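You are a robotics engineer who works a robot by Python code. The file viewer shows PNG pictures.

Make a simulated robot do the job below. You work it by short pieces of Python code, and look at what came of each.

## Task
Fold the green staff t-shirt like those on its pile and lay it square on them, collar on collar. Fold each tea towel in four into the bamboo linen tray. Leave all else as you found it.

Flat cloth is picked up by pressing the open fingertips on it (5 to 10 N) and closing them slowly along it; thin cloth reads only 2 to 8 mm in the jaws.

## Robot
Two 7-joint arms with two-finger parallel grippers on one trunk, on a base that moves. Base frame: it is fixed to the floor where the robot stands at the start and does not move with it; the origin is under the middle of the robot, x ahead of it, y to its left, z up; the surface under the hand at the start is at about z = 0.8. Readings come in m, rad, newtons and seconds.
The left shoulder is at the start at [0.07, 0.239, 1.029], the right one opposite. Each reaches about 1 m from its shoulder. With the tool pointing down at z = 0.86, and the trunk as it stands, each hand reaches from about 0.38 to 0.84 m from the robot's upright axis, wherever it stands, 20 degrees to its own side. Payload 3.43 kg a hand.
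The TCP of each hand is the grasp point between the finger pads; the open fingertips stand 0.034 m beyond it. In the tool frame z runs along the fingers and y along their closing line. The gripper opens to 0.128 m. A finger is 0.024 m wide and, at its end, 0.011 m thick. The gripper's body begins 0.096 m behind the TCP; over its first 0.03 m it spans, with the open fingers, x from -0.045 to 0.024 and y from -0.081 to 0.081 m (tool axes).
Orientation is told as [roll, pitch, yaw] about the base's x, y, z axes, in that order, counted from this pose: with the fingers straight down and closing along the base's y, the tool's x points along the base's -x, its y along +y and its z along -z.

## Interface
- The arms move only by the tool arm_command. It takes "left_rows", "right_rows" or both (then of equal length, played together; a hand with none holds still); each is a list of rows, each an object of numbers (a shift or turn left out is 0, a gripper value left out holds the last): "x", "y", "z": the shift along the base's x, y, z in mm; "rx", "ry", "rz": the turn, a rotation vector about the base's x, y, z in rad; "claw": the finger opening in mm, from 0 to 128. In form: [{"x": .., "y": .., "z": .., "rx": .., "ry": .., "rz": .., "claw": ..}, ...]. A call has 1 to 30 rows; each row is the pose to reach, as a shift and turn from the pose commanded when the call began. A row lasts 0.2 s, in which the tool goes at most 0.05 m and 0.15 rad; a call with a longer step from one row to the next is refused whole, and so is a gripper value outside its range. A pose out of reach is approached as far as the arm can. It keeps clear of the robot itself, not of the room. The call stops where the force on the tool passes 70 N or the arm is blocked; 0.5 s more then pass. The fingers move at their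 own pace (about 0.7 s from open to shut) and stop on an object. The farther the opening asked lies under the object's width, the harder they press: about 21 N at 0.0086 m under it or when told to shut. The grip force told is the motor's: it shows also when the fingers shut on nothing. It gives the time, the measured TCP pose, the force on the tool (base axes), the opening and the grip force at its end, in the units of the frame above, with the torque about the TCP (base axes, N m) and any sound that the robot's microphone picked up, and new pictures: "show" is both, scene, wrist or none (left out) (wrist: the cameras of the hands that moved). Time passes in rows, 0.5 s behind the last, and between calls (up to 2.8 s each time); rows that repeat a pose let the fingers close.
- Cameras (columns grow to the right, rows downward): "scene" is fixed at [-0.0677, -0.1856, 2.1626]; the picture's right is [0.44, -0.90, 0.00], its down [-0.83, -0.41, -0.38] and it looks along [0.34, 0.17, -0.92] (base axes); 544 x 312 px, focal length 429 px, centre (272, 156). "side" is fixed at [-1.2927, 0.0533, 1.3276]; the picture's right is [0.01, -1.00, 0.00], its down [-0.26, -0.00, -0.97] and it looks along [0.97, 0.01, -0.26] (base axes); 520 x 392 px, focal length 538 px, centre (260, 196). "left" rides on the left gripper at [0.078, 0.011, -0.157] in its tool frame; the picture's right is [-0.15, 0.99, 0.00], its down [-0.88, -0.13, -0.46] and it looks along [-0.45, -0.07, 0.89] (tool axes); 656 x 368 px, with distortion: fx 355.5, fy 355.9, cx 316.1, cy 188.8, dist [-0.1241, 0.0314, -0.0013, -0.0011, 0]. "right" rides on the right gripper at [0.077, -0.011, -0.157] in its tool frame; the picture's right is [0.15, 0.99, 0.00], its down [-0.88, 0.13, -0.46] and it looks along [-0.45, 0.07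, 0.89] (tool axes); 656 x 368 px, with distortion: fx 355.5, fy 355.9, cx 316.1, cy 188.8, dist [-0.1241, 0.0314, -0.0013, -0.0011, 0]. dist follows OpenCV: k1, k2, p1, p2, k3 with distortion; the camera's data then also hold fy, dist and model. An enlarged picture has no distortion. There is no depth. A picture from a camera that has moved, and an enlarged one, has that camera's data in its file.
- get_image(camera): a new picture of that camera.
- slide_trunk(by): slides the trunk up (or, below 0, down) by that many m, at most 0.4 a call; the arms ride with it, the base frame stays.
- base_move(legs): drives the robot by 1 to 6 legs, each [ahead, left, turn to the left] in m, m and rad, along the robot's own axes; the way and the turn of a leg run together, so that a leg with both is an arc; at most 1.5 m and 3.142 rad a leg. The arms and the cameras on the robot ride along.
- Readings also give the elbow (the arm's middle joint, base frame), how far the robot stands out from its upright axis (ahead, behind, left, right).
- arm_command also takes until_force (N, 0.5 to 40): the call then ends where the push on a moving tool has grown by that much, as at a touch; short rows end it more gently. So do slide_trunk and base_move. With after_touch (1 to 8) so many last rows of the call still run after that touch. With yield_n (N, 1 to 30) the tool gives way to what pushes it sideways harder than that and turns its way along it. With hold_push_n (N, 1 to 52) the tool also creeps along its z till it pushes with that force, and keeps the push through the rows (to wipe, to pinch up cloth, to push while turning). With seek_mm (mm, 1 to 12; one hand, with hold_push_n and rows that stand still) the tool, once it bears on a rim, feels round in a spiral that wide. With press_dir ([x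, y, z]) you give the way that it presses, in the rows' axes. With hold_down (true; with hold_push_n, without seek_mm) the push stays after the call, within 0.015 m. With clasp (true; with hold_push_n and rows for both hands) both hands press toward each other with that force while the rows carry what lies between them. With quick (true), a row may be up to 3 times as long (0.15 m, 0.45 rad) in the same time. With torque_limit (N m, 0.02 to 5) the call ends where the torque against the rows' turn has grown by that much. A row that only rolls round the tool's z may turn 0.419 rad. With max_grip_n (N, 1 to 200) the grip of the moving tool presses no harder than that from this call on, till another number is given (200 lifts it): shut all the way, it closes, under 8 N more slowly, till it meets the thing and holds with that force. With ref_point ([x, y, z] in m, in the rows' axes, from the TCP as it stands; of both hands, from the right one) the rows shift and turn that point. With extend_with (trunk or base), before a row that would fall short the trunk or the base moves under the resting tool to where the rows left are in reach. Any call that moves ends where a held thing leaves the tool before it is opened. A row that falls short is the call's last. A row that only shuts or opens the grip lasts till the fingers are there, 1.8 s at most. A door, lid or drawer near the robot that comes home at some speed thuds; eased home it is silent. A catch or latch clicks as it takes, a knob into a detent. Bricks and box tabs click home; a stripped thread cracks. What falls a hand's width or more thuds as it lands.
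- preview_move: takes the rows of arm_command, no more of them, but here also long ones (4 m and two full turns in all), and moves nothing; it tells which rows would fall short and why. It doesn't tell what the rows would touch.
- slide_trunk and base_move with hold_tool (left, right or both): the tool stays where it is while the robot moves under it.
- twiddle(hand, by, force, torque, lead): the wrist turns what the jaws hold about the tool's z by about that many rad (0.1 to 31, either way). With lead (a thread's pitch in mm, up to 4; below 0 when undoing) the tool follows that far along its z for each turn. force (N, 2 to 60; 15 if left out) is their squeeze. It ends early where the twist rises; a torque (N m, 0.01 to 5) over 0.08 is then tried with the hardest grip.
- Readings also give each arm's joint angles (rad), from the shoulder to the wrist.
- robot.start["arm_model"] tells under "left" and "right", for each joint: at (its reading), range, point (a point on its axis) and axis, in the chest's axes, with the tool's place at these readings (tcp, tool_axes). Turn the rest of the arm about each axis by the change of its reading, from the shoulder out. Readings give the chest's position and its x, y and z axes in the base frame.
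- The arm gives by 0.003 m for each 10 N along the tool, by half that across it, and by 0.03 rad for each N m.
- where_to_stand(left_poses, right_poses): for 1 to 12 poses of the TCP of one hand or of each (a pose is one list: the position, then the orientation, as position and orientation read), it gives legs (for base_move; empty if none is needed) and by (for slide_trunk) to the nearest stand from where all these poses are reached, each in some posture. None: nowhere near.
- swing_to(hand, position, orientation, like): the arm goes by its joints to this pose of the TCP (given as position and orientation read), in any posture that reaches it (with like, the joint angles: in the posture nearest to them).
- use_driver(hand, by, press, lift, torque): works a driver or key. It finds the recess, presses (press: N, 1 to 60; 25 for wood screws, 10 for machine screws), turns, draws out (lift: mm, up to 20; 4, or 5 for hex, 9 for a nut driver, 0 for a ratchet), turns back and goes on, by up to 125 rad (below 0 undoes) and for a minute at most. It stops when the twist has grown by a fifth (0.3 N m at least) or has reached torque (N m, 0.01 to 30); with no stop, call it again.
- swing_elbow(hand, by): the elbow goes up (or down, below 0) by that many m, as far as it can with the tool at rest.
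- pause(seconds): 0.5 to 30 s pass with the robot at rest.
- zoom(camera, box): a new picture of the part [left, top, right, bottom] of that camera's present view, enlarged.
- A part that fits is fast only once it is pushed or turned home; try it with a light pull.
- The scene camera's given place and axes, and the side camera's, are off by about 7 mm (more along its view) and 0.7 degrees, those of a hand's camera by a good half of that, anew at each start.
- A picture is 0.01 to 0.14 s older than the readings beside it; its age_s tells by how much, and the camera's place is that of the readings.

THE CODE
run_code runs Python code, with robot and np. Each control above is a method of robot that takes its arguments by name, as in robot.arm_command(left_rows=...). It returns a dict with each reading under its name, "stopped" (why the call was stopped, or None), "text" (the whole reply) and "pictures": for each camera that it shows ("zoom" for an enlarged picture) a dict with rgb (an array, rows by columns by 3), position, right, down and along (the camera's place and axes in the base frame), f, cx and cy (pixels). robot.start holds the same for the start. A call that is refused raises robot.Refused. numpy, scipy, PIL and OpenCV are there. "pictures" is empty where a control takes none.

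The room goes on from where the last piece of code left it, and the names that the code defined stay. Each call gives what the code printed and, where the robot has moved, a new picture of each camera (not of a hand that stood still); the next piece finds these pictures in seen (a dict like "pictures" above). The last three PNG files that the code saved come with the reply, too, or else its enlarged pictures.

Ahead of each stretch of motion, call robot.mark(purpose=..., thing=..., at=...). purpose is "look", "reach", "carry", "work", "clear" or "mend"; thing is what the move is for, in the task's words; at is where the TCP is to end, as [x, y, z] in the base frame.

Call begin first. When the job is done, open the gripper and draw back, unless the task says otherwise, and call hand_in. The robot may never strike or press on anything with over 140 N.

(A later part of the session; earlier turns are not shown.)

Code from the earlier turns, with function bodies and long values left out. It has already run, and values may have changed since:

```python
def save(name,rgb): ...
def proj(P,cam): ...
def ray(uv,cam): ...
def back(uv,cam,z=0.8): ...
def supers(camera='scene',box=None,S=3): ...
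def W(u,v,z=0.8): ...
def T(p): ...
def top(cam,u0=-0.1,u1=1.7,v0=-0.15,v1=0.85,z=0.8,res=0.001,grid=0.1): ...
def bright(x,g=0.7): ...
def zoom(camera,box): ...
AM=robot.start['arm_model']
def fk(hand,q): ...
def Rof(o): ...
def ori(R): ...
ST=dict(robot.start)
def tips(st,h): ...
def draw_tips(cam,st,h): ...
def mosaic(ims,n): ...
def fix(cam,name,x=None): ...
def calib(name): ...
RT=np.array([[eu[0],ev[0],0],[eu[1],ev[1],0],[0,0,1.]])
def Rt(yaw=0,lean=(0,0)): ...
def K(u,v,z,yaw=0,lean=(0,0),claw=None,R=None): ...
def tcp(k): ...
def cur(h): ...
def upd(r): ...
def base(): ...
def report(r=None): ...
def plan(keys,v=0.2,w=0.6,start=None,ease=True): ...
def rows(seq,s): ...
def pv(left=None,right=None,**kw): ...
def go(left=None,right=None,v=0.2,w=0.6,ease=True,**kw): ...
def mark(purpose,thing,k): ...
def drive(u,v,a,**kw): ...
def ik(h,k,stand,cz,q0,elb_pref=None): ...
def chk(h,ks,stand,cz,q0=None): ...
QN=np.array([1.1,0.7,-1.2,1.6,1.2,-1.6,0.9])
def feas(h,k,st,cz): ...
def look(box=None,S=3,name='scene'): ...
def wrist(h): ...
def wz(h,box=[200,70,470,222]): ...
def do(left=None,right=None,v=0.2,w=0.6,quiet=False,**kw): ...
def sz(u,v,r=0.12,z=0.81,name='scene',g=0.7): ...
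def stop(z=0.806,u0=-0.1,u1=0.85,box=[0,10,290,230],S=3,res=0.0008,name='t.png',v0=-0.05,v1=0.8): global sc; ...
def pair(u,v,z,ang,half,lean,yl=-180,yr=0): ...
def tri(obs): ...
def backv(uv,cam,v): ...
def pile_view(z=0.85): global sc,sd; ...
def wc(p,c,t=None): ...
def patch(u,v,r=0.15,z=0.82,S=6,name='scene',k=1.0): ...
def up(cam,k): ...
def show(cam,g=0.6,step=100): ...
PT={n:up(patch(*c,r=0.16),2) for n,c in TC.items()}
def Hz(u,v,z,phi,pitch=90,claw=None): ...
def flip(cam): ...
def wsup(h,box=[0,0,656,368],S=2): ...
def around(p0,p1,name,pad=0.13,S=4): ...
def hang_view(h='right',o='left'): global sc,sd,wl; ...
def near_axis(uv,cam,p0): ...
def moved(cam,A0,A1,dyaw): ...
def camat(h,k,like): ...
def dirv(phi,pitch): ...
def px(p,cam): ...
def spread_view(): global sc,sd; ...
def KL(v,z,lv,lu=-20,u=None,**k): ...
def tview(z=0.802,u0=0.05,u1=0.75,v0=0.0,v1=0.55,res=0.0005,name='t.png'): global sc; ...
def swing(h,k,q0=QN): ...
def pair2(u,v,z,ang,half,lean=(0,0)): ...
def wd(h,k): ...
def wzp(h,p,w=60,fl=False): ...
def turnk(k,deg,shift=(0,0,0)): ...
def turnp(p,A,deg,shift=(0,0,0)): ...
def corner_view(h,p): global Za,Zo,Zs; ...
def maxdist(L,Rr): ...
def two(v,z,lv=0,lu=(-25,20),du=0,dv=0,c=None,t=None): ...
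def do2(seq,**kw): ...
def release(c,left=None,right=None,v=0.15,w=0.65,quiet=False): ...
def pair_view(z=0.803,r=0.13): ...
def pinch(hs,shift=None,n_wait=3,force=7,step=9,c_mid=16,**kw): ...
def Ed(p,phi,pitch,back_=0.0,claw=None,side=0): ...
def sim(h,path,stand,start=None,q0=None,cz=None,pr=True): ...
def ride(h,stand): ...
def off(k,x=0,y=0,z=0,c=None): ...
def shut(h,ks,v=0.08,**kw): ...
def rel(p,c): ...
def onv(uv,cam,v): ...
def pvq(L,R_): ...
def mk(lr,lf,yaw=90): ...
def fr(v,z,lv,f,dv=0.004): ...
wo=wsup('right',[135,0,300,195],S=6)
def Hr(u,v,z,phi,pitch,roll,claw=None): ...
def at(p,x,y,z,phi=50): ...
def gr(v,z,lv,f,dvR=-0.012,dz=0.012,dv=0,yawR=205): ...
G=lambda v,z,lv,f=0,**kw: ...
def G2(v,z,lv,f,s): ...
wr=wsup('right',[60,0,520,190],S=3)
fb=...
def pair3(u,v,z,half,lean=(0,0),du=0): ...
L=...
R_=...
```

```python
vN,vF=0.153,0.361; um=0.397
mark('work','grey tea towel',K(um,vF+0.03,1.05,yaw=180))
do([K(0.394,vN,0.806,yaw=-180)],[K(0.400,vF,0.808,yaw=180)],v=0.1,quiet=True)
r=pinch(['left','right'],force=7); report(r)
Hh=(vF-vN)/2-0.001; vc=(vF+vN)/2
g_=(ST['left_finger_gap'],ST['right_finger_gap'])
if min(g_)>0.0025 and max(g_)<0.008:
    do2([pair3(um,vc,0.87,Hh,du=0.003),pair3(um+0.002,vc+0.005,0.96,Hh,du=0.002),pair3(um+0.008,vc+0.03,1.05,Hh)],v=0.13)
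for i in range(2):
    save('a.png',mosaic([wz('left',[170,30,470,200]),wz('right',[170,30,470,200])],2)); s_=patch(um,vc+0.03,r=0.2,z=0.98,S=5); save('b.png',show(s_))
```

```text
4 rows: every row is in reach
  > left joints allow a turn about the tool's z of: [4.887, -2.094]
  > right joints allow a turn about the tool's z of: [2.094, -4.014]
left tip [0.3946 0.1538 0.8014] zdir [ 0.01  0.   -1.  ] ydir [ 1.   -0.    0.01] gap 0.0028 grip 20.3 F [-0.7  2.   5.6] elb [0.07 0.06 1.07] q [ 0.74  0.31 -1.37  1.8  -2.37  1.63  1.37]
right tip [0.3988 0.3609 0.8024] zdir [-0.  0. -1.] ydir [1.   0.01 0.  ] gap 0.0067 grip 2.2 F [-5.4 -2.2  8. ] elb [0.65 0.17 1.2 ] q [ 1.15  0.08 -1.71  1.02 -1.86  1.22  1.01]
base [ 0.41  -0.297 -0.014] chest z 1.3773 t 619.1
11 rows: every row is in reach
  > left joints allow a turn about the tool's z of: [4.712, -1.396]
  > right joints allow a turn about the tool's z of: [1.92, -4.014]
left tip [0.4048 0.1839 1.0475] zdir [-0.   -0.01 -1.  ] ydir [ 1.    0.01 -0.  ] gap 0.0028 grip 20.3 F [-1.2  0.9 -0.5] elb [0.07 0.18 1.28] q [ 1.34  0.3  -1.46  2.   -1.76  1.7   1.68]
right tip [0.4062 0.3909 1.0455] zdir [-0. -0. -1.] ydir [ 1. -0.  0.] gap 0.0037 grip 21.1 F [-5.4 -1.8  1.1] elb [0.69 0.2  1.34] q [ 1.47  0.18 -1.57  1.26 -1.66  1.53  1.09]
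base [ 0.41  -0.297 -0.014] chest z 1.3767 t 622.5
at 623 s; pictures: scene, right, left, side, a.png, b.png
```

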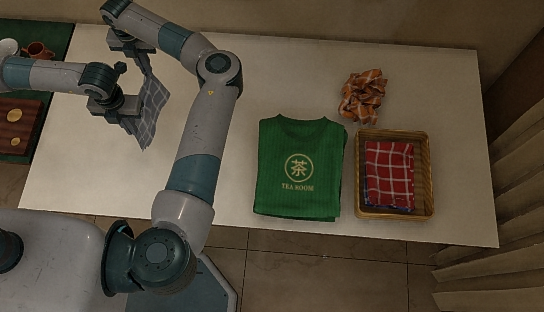

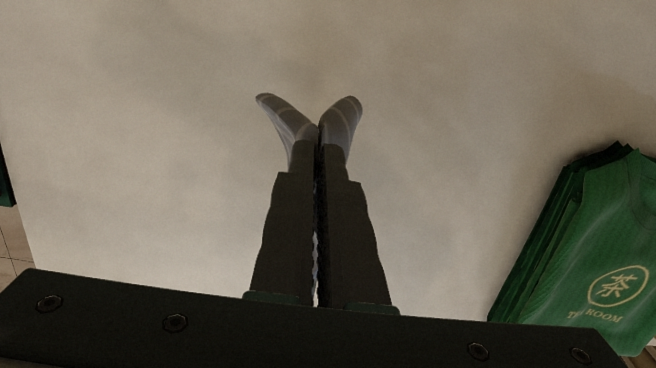

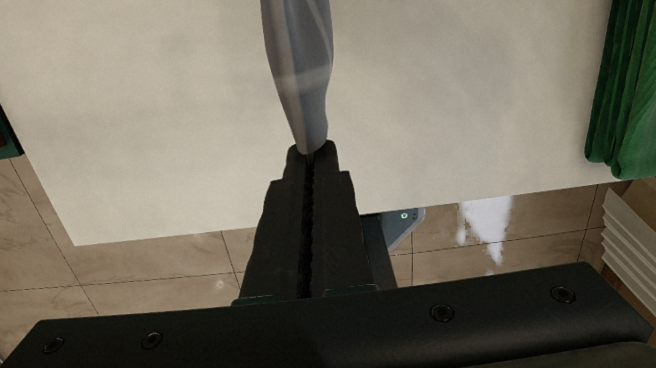

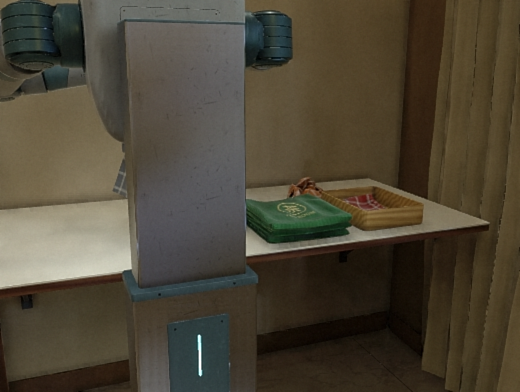

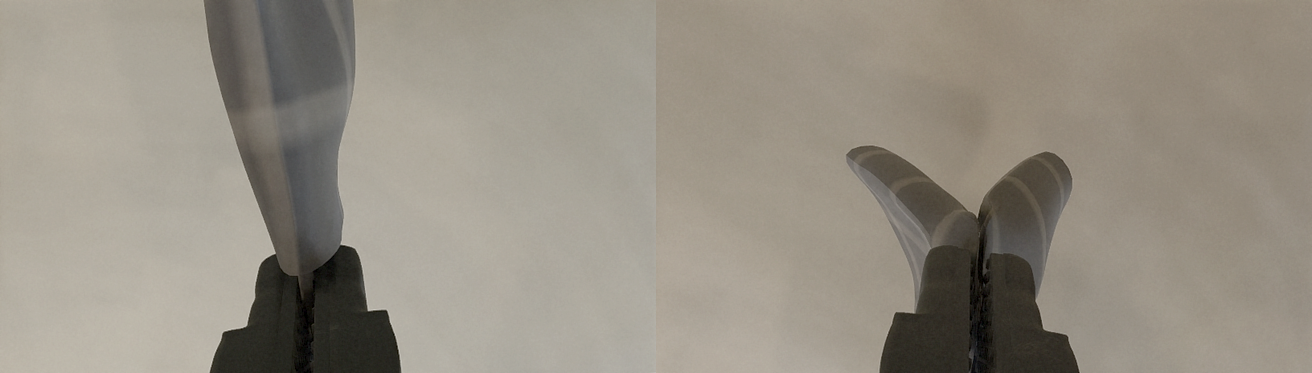

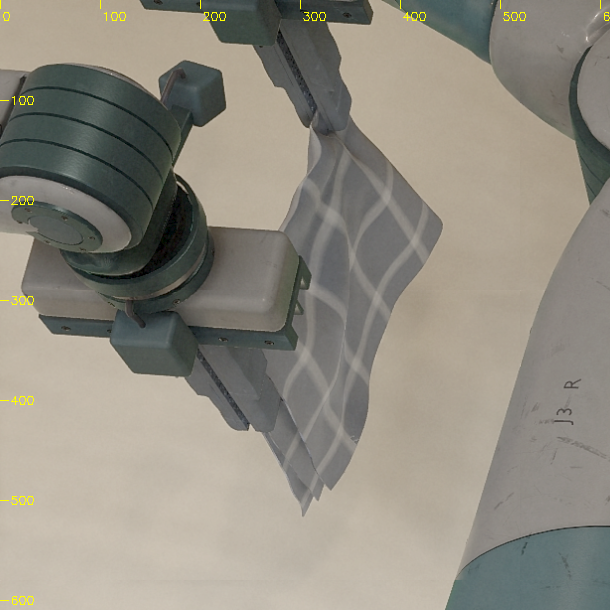

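```python
vc=0.193; st=(0.97,-0.32,-15)
pre=[pair3(1.28,vc+0.002,1.045,Hh,lean=(-14,0)),pair3(1.375,vc,1.025,Hh,lean=(-22,0)),pair3(1.38,vc,0.988,Hh,lean=(-24,0))]
seq=[pair3(u,vc,z,Hh,lean=(l,0)) for u,z,l in [(1.31,0.982,-27),(1.255,0.962,-28),(1.207,0.926,-28),(1.17,0.88,-27),(1.148,0.848,-24)]]
sim('left',[s[0] for s in pre+seq],st,ride('left',st)); sim('right',[s[1] for s in pre+seq],st,ride('right',st))
mark('carry','grey tea towel',seq[-1][1])
r=drive(*st); print(np.round(base(),3), r.get('stopped'))
do2(pre,v=0.15)
for i in range(2): wl_=wrist('left'); wr_=wrist('right')
save('a.png',mosaic([top(wl_,1.10,1.45,0.0,0.40,z=0.86,res=0.0005,grid=0.02),top(wr_,1.10,1.45,0.0,0.40,z=0.86,res=0.0005,grid=0.02)],2))
save('b.png',show(up(patch(1.3,0.2,r=0.2,z=0.87,S=5),1.5)))
```

```text
(0.97, -0.32, -15) n 17 err 0.000 dq 0.15 |q6|min 1.13 elbow u 0.71..0.95 zmin 1.13 end [ 0.91  0.4  -1.6   1.95 -2.36  1.13  1.86]
(0.97, -0.32, -15) n 16 err 0.000 dq 0.09 |q6|min 1.52 elbow u 1.26..1.47 zmin 1.23 end [ 1.23 -0.07 -1.86  1.03 -1.99  1.52  0.97]
[  0.969  -0.318 -14.625] None
12 rows: every row is in reach
  > left joints allow a turn about the tool's z of: [5.061, -1.396]
  > right joints allow a turn about the tool's z of: [2.269, -3.84]
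left tip [1.3793 0.0908 0.9876] zdir [ 0.4   0.   -0.92] ydir [ 0.92 -0.    0.4 ] gap 0.0028 grip 21.1 F [-1.5  0.9 -0.9] elb [0.94 0.16 1.2 ] q [ 1.14 -0.13 -1.47  1.55 -2.14  1.31  1.89]
right tip [1.3786 0.2963 0.9883] zdir [ 0.41  0.   -0.91] ydir [ 0.91 -0.    0.41] gap 0.0037 grip 21.0 F [-5.9  0.3  1.5] elb [1.47 0.04 1.33] q [ 1.48  0.44 -1.8   1.46 -1.93  1.6   0.82]
base [  0.969  -0.318 -14.625] chest z 1.3767 t 630.8
at 633 s; pictures: scene, right, left, side, a.png, b.png
```

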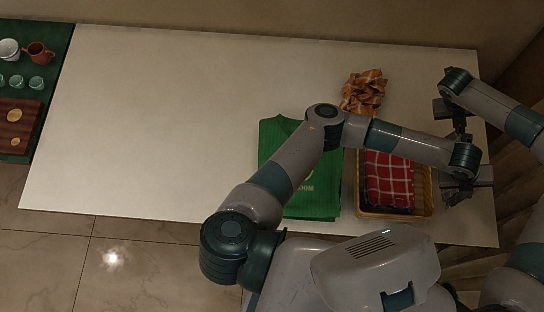

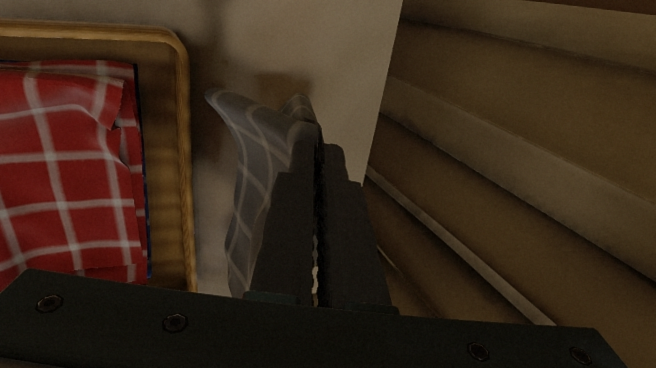

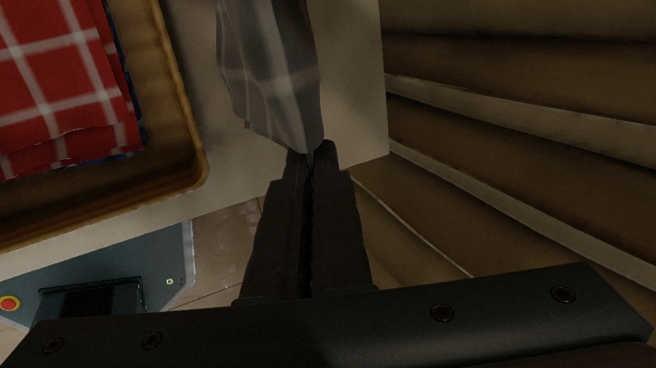

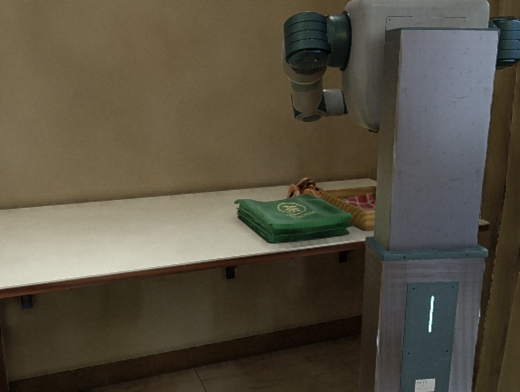

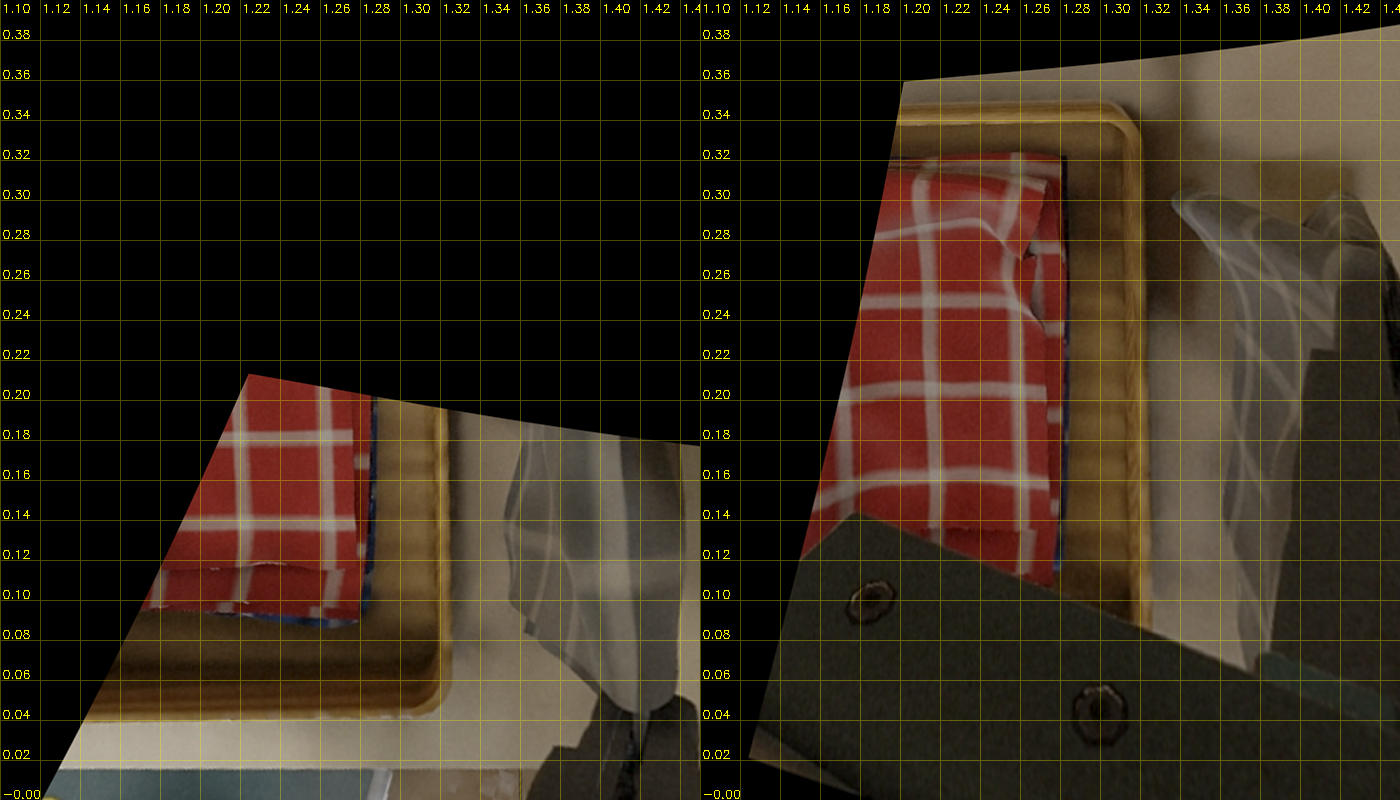

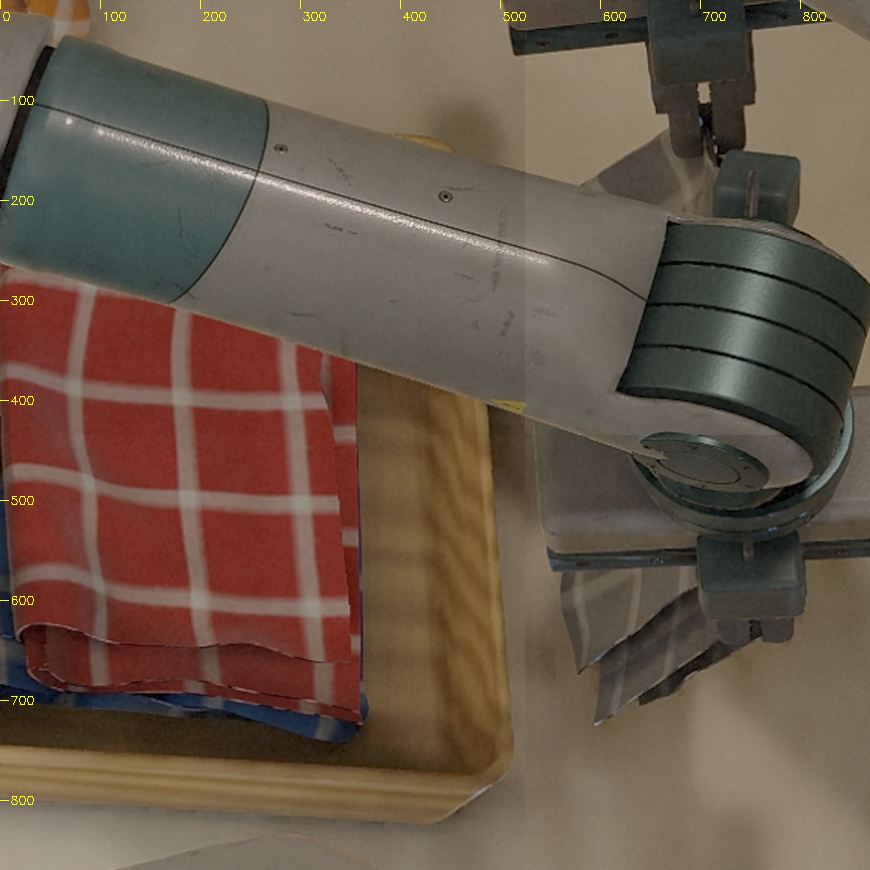

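```python
seq=[pair3(u,vc,z,Hh,lean=(l,0)) for u,z,l in [(1.365,0.978,-25),(1.31,0.974,-27),(1.255,0.958,-28),(1.207,0.924,-28),(1.17,0.88,-27),(1.148,0.848,-24)]]
do2(seq,v=0.11)
wl_=wrist('left'); wr_=wrist('right')
save('a.png',mosaic([bright(up(wl_,1.5)['rgb']),bright(up(wr_,1.5)['rgb'])],1))
save('b.png',show(up(patch(1.2,0.2,r=0.2,z=0.82,S=5),1.5)))
```

```text
14 rows: every row is in reach
  > left joints allow a turn about the tool's z of: [5.934, -2.094]
  > right joints allow a turn about the tool's z of: [2.094, -4.014]
left tip [1.148  0.0893 0.8488] zdir [ 0.41 -0.   -0.91] ydir [0.91 0.   0.41] gap 0.0028 grip 20.5 F [-1.9  1.1 -0.2] elb [0.71 0.16 1.13] q [ 0.91  0.4  -1.61  1.98 -2.38  1.14  1.89]
right tip [1.1486 0.2957 0.848 ] zdir [ 0.41 -0.   -0.91] ydir [0.91 0.   0.41] gap 0.0037 grip 20.7 F [-6.5  0.5  2.1] elb [1.28 0.09 1.23] q [ 1.24 -0.04 -1.86  1.1  -2.    1.54  1.02]
base [  0.969  -0.318 -14.625] chest z 1.3768 t 636.8
at 637 s; pictures: scene, right, left, side, a.png, b.png
```

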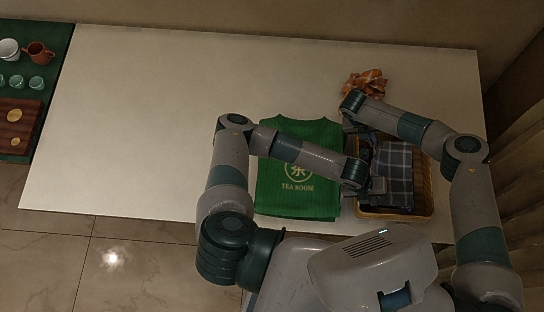

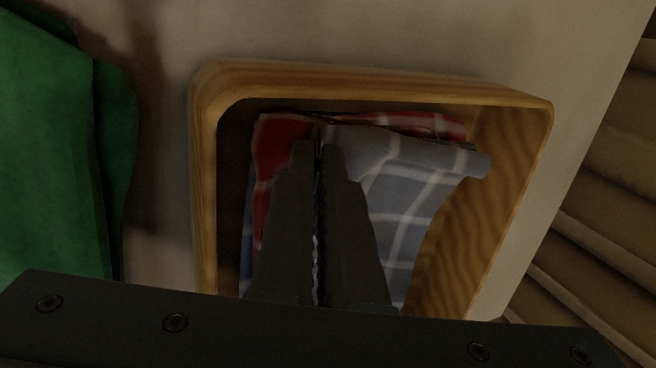

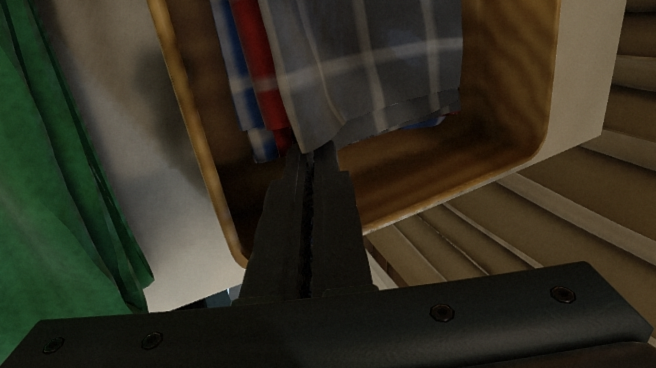

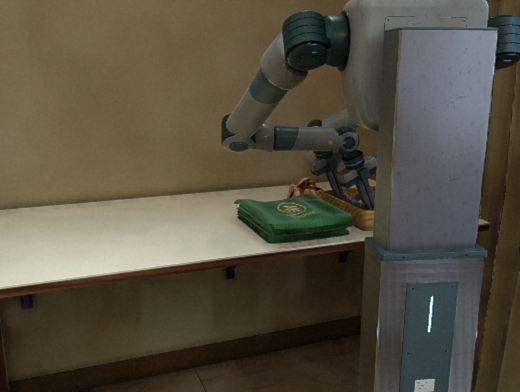

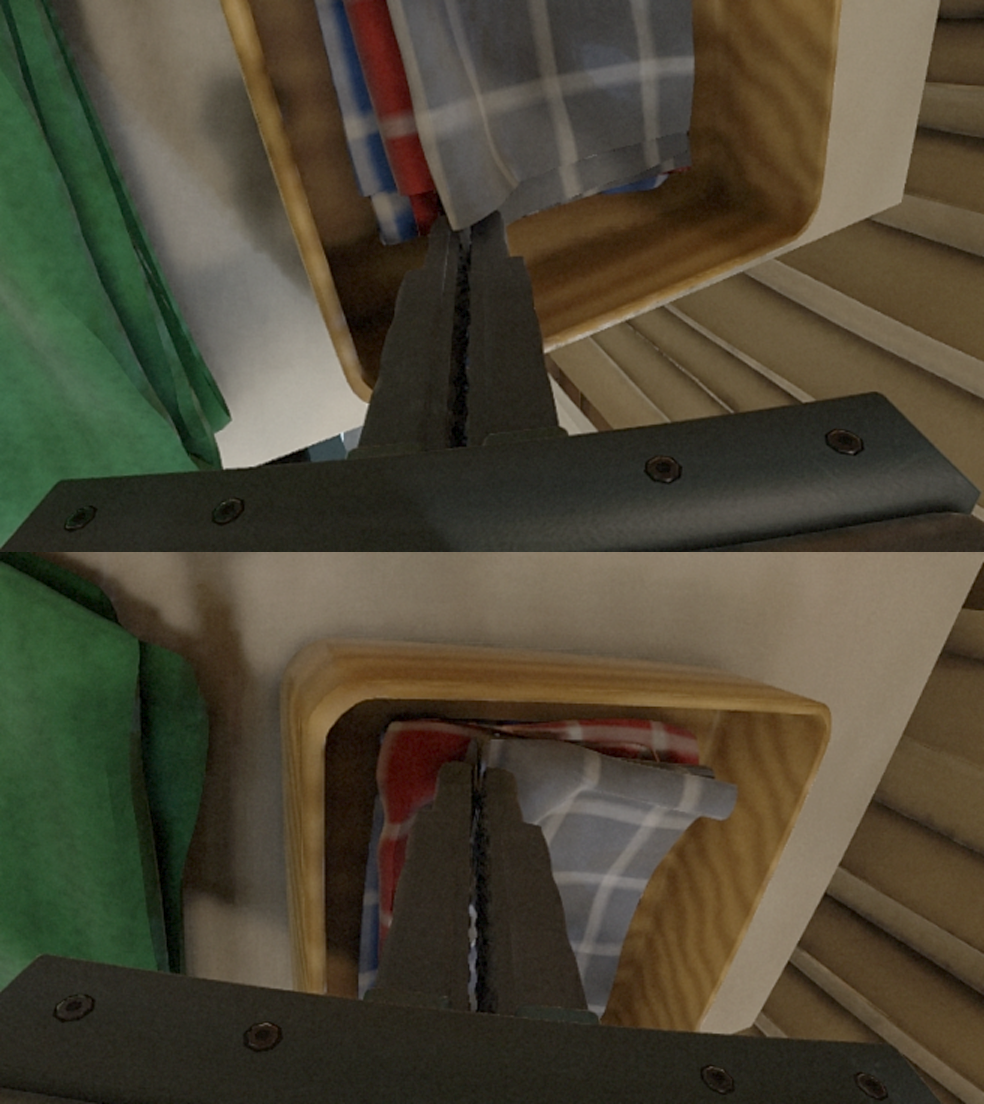

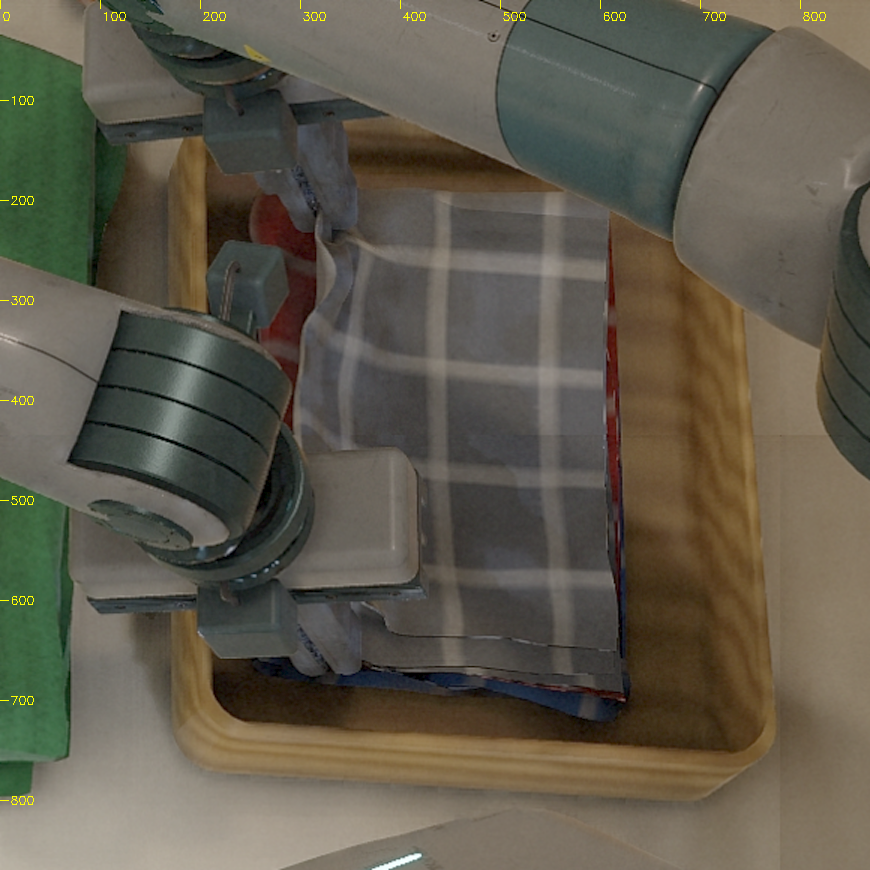

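```python
seq=[pair3(1.138,vc,0.851,Hh,(-14,0)),pair3(1.124,vc,0.853,Hh,(-4,0)),pair3(1.123,vc,0.875,Hh),pair3(1.13,vc,0.94,Hh)]
L=[s[0] for s in seq]+[K(1.02,0.08,1.06,-180)]
Rr=[s[1] for s in seq]+[K(1.16,0.38,1.05,200,(0,-15))]
print(pv(left=L,right=Rr))
mark('clear','grey tea towel',Rr[-1])
r=release(20,L,Rr)
c=look([150,20,400,220],S=4) if False else None
```

```text
11 rows: every row is in reach
every row is in reach
13 rows: every row is in reach
  > left joints allow a turn about the tool's z of: [5.061, -0.873]
  > right joints allow a turn about the tool's z of: [2.967, -3.491]
left tip [1.0205 0.0806 1.0595] zdir [ 0.  0. -1.] ydir [1. 0. 0.] gap 0.0197 grip 0.2 F [-0.8  1.  -0.8] elb [0.72 0.23 1.29] q [ 1.35  0.41 -1.48  2.33 -1.73  1.71  2.15]
right tip [1.1609 0.3804 1.0499] zdir [ 0.    0.26 -0.96] ydir [0.94 0.33 0.09] gap 0.0197 grip 0.1 F [-6.4 -0.8  0.7] elb [1.41 0.08 1.34] q [ 1.48  0.27 -1.59  1.45 -1.88  1.36  0.61]
base [  0.969  -0.318 -14.625] chest z 1.3767 t 640.4
at 640 s; pictures: scene, right, left, side
```

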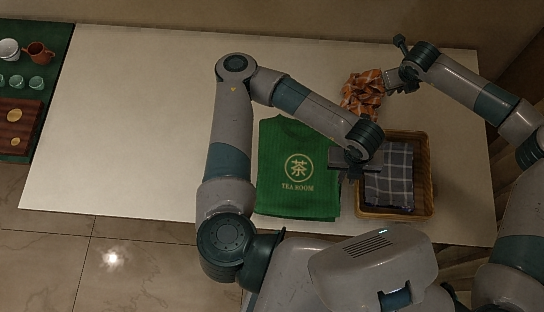

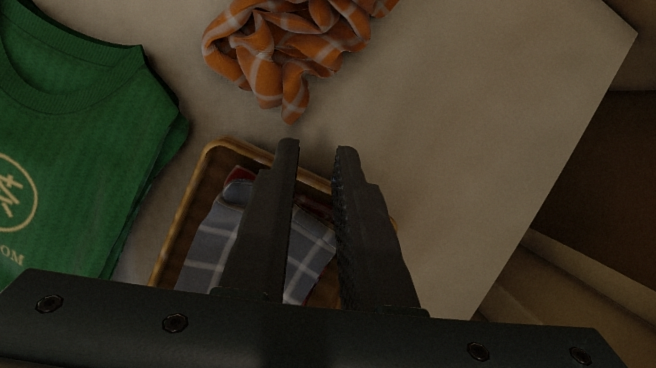

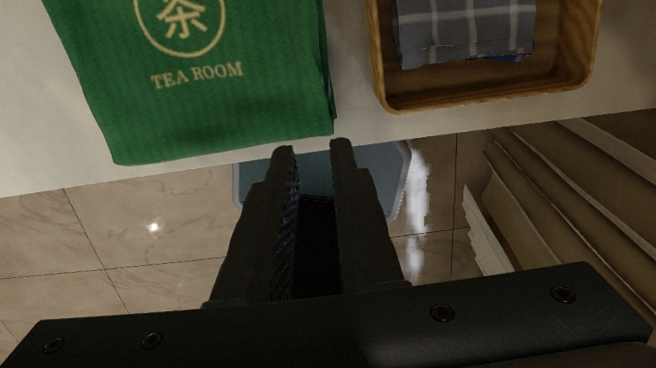

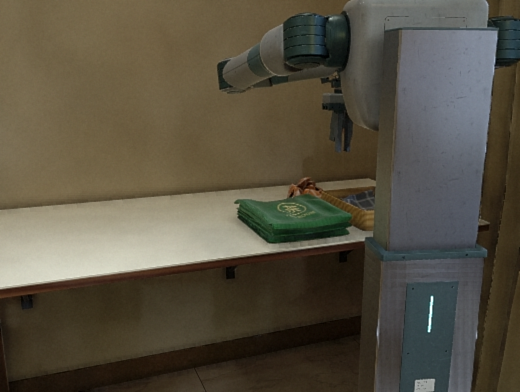

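```python
sc=patch(1.17,0.38,r=0.33,S=6)
save('a.png',show(sc))
save('b.png',top(sc,0.95,1.40,0.0,0.7,res=0.0006,grid=0.05,z=0.83))
save('c.png',show(wsup('right',[100,0,560,330],S=3)))
print(ST['right_ft_force'],ST['left_ft_force'])
```

```text
[-3.1, 5.7, 0.7] [0.6, 1.1, -0.8]
at 640 s; pictures: a.png, b.png, c.png
```

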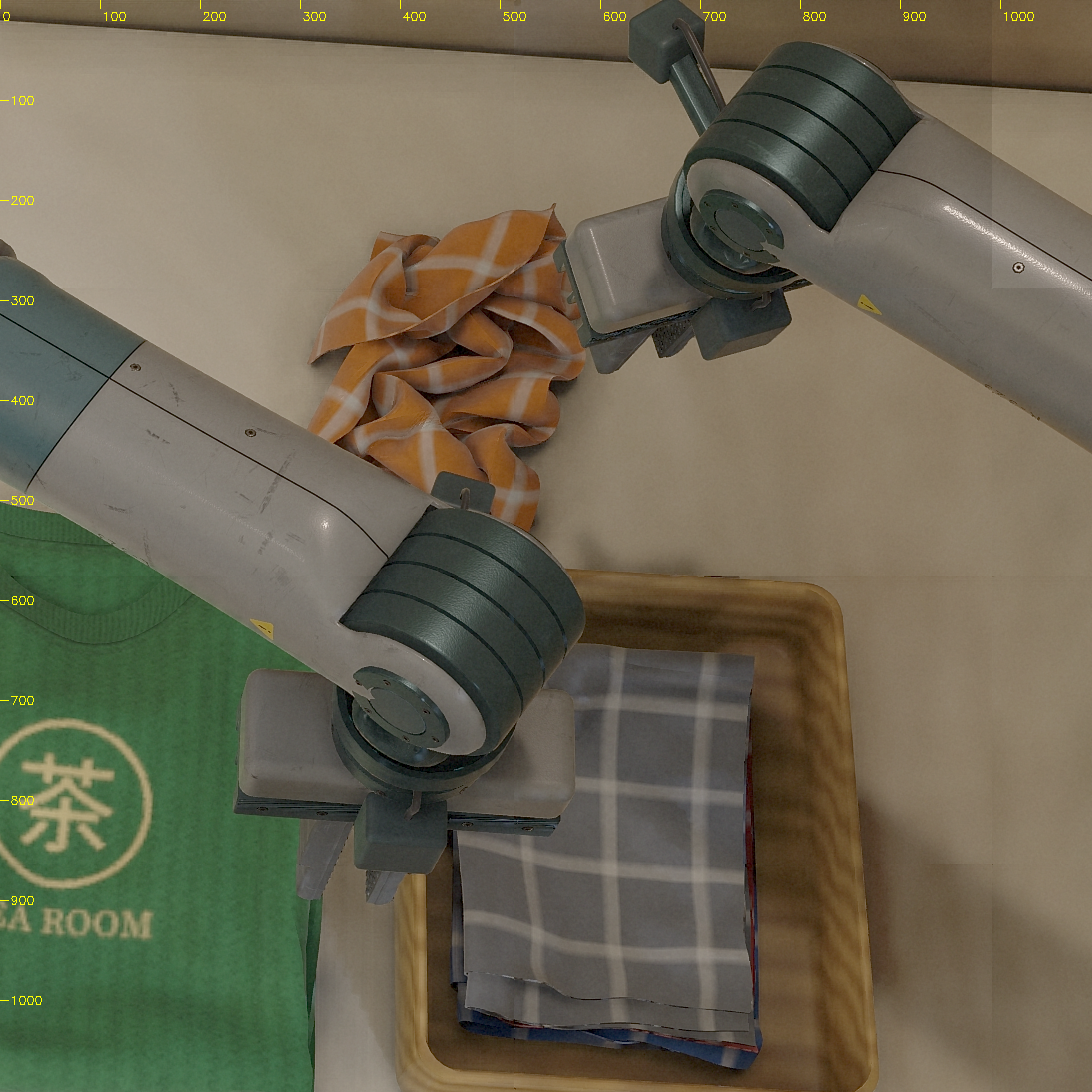

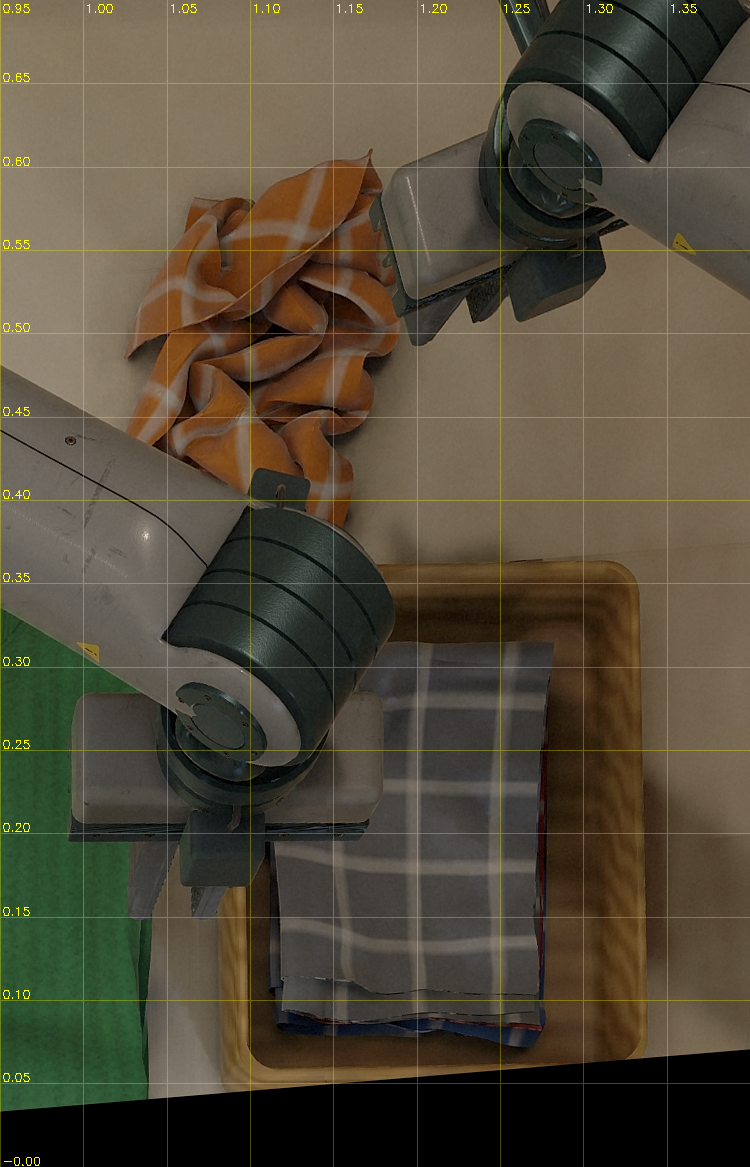

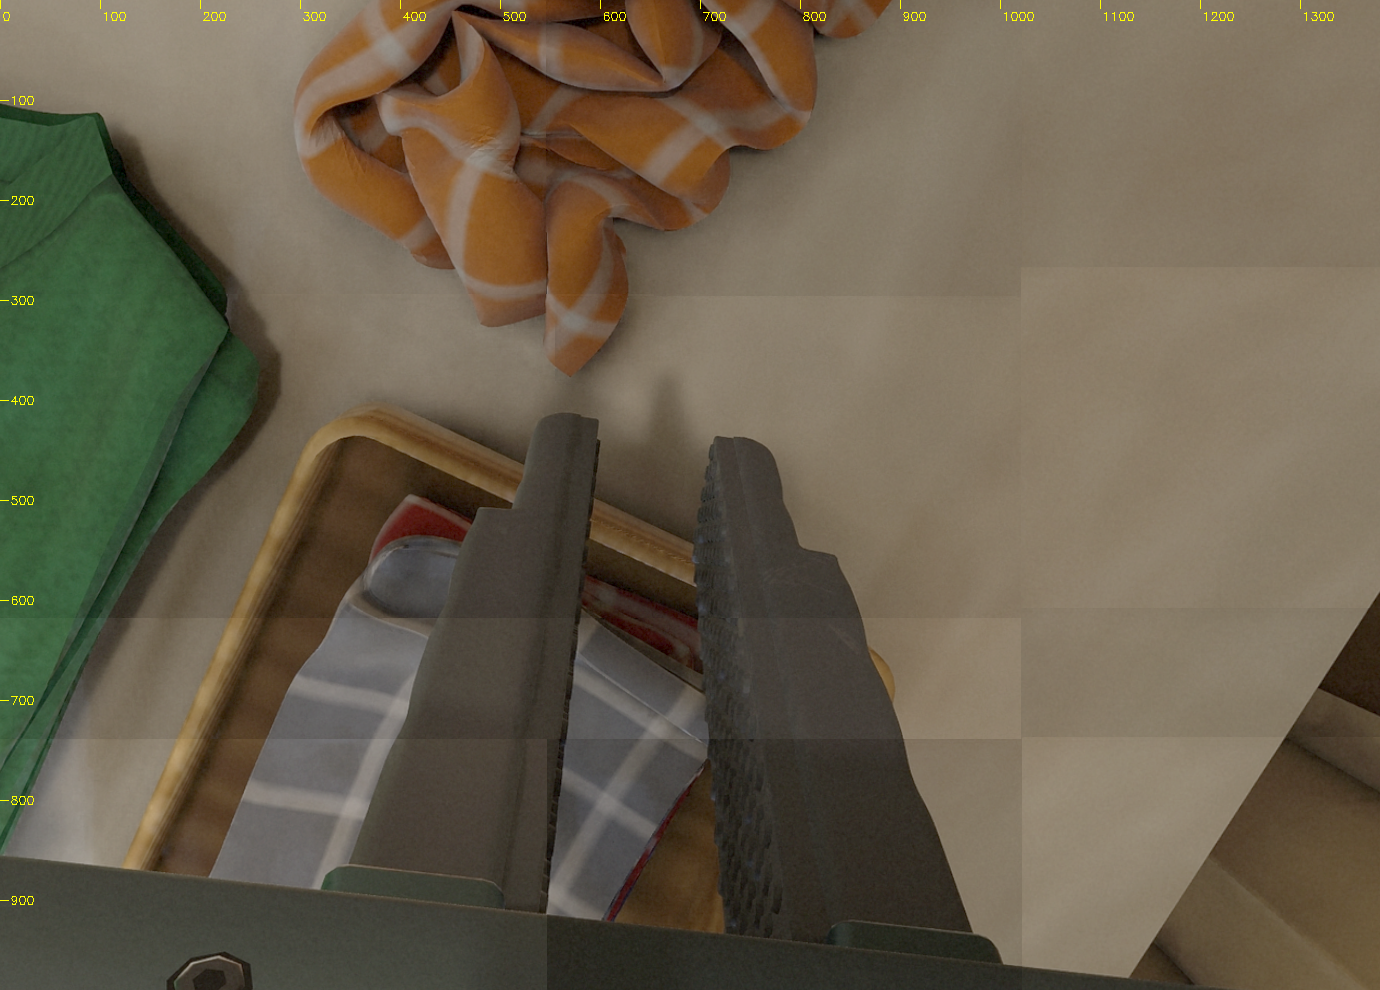

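```python
save('a.png',top(wo,0.98,1.28,0.36,0.66,res=0.0003,grid=0.05,z=0.803))
save('b.png',top(PT['orange'],0.98,1.28,0.36,0.66,res=0.0003,grid=0.05,z=0.803))
print(T(wo['position']))
```

```text
[1.2497302  0.42877311 1.2561    ]
at 640 s; pictures: a.png, b.png
```

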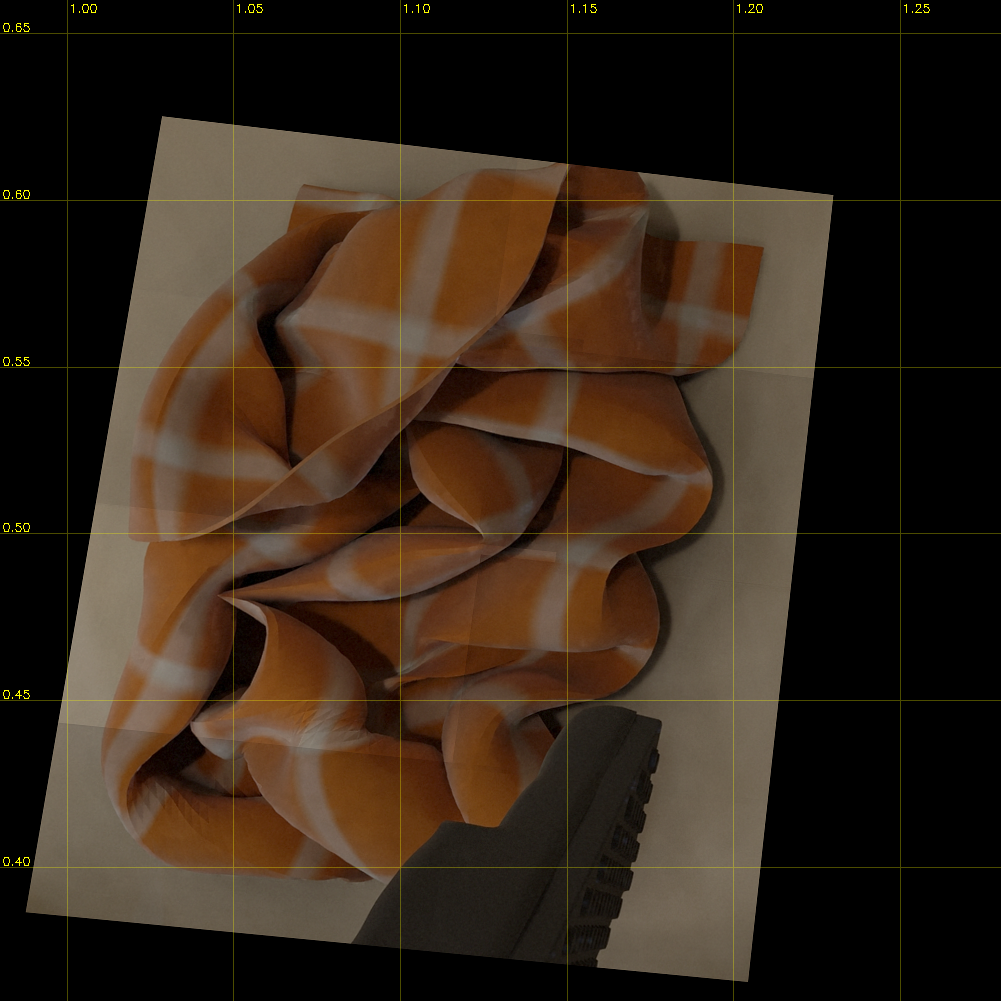

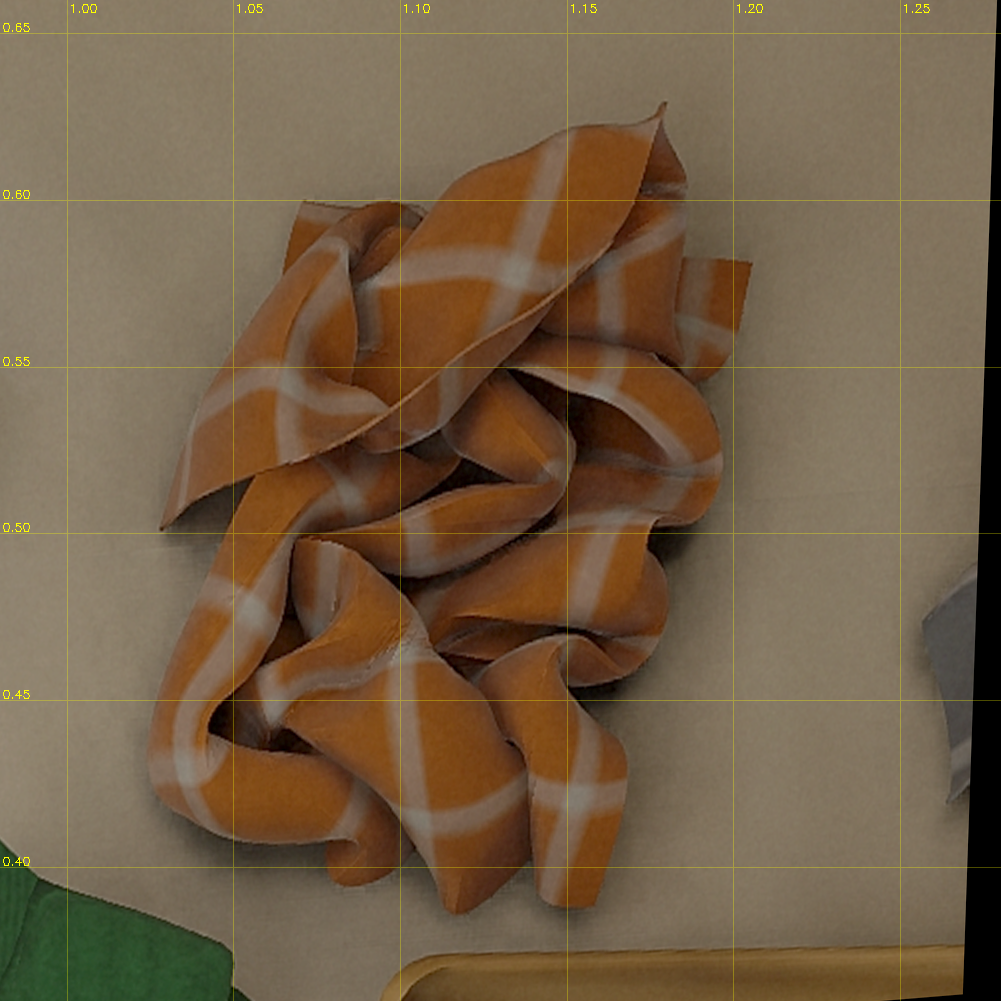

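```python
print(QN)
print([ (k,ST[k]) for k in ST if 'stands' in k or 'trunk' in k or 'chest' in k])
print(AM['right']['range'],AM['left']['range'])
g=K(1.196,0.577,0.801,307,(0,-6),36)
for st in [(0.95,-0.26,15),(0.92,-0.26,20),(0.90,-0.25,20),(0.95,-0.25,25),(0.85,-0.25,15)]:
    s=ride('right',st); print(T(s['p']).round(3))
    sim('right',[K(1.205,0.585,0.93,307,(0,-6),36),g],st,start=s)
    print('  left rides to',T(ride('left',st)['p']).round(3))
```

```text
[ 1.1  0.7 -1.2  1.6  1.2 -1.6  0.9]
[('trunk travel left (down, up)', [-0.857, 0.083]), ('stands out', [0.75, 0.3, 0.45, 0.39]), ('chest position', [-0.0262, -0.292, 1.3767]), ('chest axes', [[0.9922, 0.1249, -0.0046], [-0.1249, 0.9922, -0.0002], [0.0045, 0.0008, 1.0]])]
[[-1.15192, 2.96706], [-0.40143, 2.56563], [-2.56563, 2.56563], [0.03491, 2.51327], [-2.86234, 2.86234], [-2.00713, 2.00713], [-3.00197, 3.00197]] [[-1.15192, 2.96706], [-0.40143, 2.56563], [-2.56563, 2.56563], [0.03491, 2.51327], [-2.86234, 2.86234], [-2.00713, 2.00713], [-3.00197, 3.00197]]
[0.771 0.442 1.05 ]
(0.95, -0.26, 15) n 24 err 0.000 dq 0.15 |q6|min 1.02 elbow u 1.15..1.35 zmin 1.22 end [ 1.14  0.55 -1.62  0.63 -1.61  1.02 -1.85]
  left rides to [0.797 0.112 1.06 ]
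[0.681 0.424 1.05 ]
(0.92, -0.26, 20) n 28 err 0.000 dq 0.13 |q6|min 0.98 elbow u 1.07..1.34 zmin 1.23 end [ 1.12  0.75 -1.64  0.77 -1.58  0.98 -1.82]
  left rides to [0.736 0.097 1.06 ]
[0.661 0.434 1.05 ]
(0.9, -0.25, 20) n 29 err 0.000 dq 0.12 |q6|min 0.96 elbow u 1.05..1.34 zmin 1.23 end [ 1.11  0.8  -1.65  0.83 -1.58  0.96 -1.81]
  left rides to [0.716 0.107 1.06 ]
[0.652 0.41  1.05 ]
(0.95, -0.25, 25) n 29 err 0.000 dq 0.12 |q6|min 0.93 elbow u 1.05..1.37 zmin 1.24 end [ 1.12  0.89 -1.69  0.97 -1.61  0.93 -1.65]
  left rides to [0.735 0.09  1.06 ]
[0.671 0.452 1.05 ]
(0.85, -0.25, 15) n 28 err 0.000 dq 0.13 |q6|min 1.00 elbow u 1.05..1.30 zmin 1.22 end [ 1.11  0.68 -1.6   0.61 -1.54  1.   -2.02]
  left rides to [0.697 0.122 1.06 ]
at 640 s; pictures: none, as the robot has not moved
```

```python
st=(0.92,-0.255,10)
q=sim('right',[cur('right')],st)
q=sim('right',[K(1.205,0.585,0.93,307,(0,-8),36),K(1.196,0.577,0.801,307,(0,-8),36)],st,q0=q)
# left: path from ridden pose to viewing pose, in the work stand
ws=(0.42,-0.30,0)
s=ride('left',ws); print(T(s['p']).round(3), (RT.T@s['R'][:,0]).round(2))
HV=Hz(0.37,0.23,1.02,72,103,50)
for name,path in dict(direct=[HV],
    a=[K(0.33,0.15,1.06,-100,(0,-10)),K(0.33,0.2,1.04,-40,(-15,-45)),HV],
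    b=[K(0.30,0.2,1.06,-90,(-20,-30)),Hr(0.33,0.23,1.04,72,80,-30),HV],
    c=[K(0.30,0.25,1.06,-150,(-10,-50)),Hr(0.33,0.25,1.04,72,95,-90),HV],
    ).items():
    print(name,end=' '); sim('left',path,ws,start=s)
print(ik('left',HV,ws,ST['chest position'][2],QN))
```

```text
(0.92, -0.255, 10) n 2 err 0.000 dq 0.78 |q6|min 1.38 elbow u 1.46..1.46 zmin 1.35 end [ 1.45  1.05 -1.6   2.04 -1.94  1.38  0.86]
(0.92, -0.255, 10) n 20 err 0.000 dq 0.19 |q6|min 0.99 elbow u 1.24..1.45 zmin 1.21 end [ 1.15  0.47 -1.63  0.55 -1.61  0.99 -1.93]
[0.369 0.099 1.06 ] [-0.25  0.97  0.  ]
direct (0.42, -0.3, 0) n 25 err 0.000 dq 0.13 |q6|min 0.01 elbow u -0.15..0.16 zmin 0.96 end [-0.31  0.08 -0.38  1.98 -2.74 -0.15  2.69]
a (0.42, -0.3, 0) n 30 err 0.037 dq 0.72 |q6|min 0.09 elbow u -0.01..0.33 zmin 0.96 end [-0.28  0.15 -0.45  1.98 -2.27 -0.21  2.25]
b (0.42, -0.3, 0) n 27 err 0.021 dq 0.50 |q6|min 0.04 elbow u -0.12..0.26 zmin 0.95 end [-0.29  0.13 -0.44  1.98 -2.34 -0.19  2.32]
c (0.42, -0.3, 0) n 32 err 0.024 dq 1.89 |q6|min 0.49 elbow u -0.07..0.33 zmin 0.96 end [-0.39 -0.35  0.02  1.98 -1.4   0.52  1.14]
(array([ 0.77972459,  0.54910616, -1.98900223,  1.97664878, -1.2684441 ,
       -1.54799249,  1.929944  ]), np.float64(6.105817766218711e-06), np.float64(8.960174128101147e-05), array([-0.01577394,  0.02597259,  1.09900751]))
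at 640 s; pictures: none, as the robot has not moved
```

```python
g=K(1.196,0.577,0.801,307,(0,-8),36)
mark('reach','orange tea towel',g)
r=drive(0.93,-0.255,9,hold_tool='right'); report(r)
k1=K(1.205,0.575,0.93,307,(0,-8),36)
pv(right=[k1,g])
```

```text
left tip [0.8186 0.1296 1.0597] zdir [-0.  0. -1.] ydir [0.91 0.41 0.  ] gap 0.0197 grip 0.0 F [-1.2  0.2 -0.7] elb [0.48 0.15 1.29] q [ 1.35  0.41 -1.48  2.32 -1.73  1.71  2.15]
right tip [1.1595 0.3817 1.05  ] zdir [ 0.    0.26 -0.96] ydir [0.94 0.33 0.09] gap 0.0197 grip 0.1 F [-5.9 -3.1  0.9] elb [1.46 0.16 1.35] q [ 1.45  1.02 -1.6   2.06 -1.94  1.4   0.89]
base [ 0.929 -0.255  8.809] chest z 1.3767 t 644.4
20 rows: every row is in reach
at 644 s; pictures: scene, left, side
```

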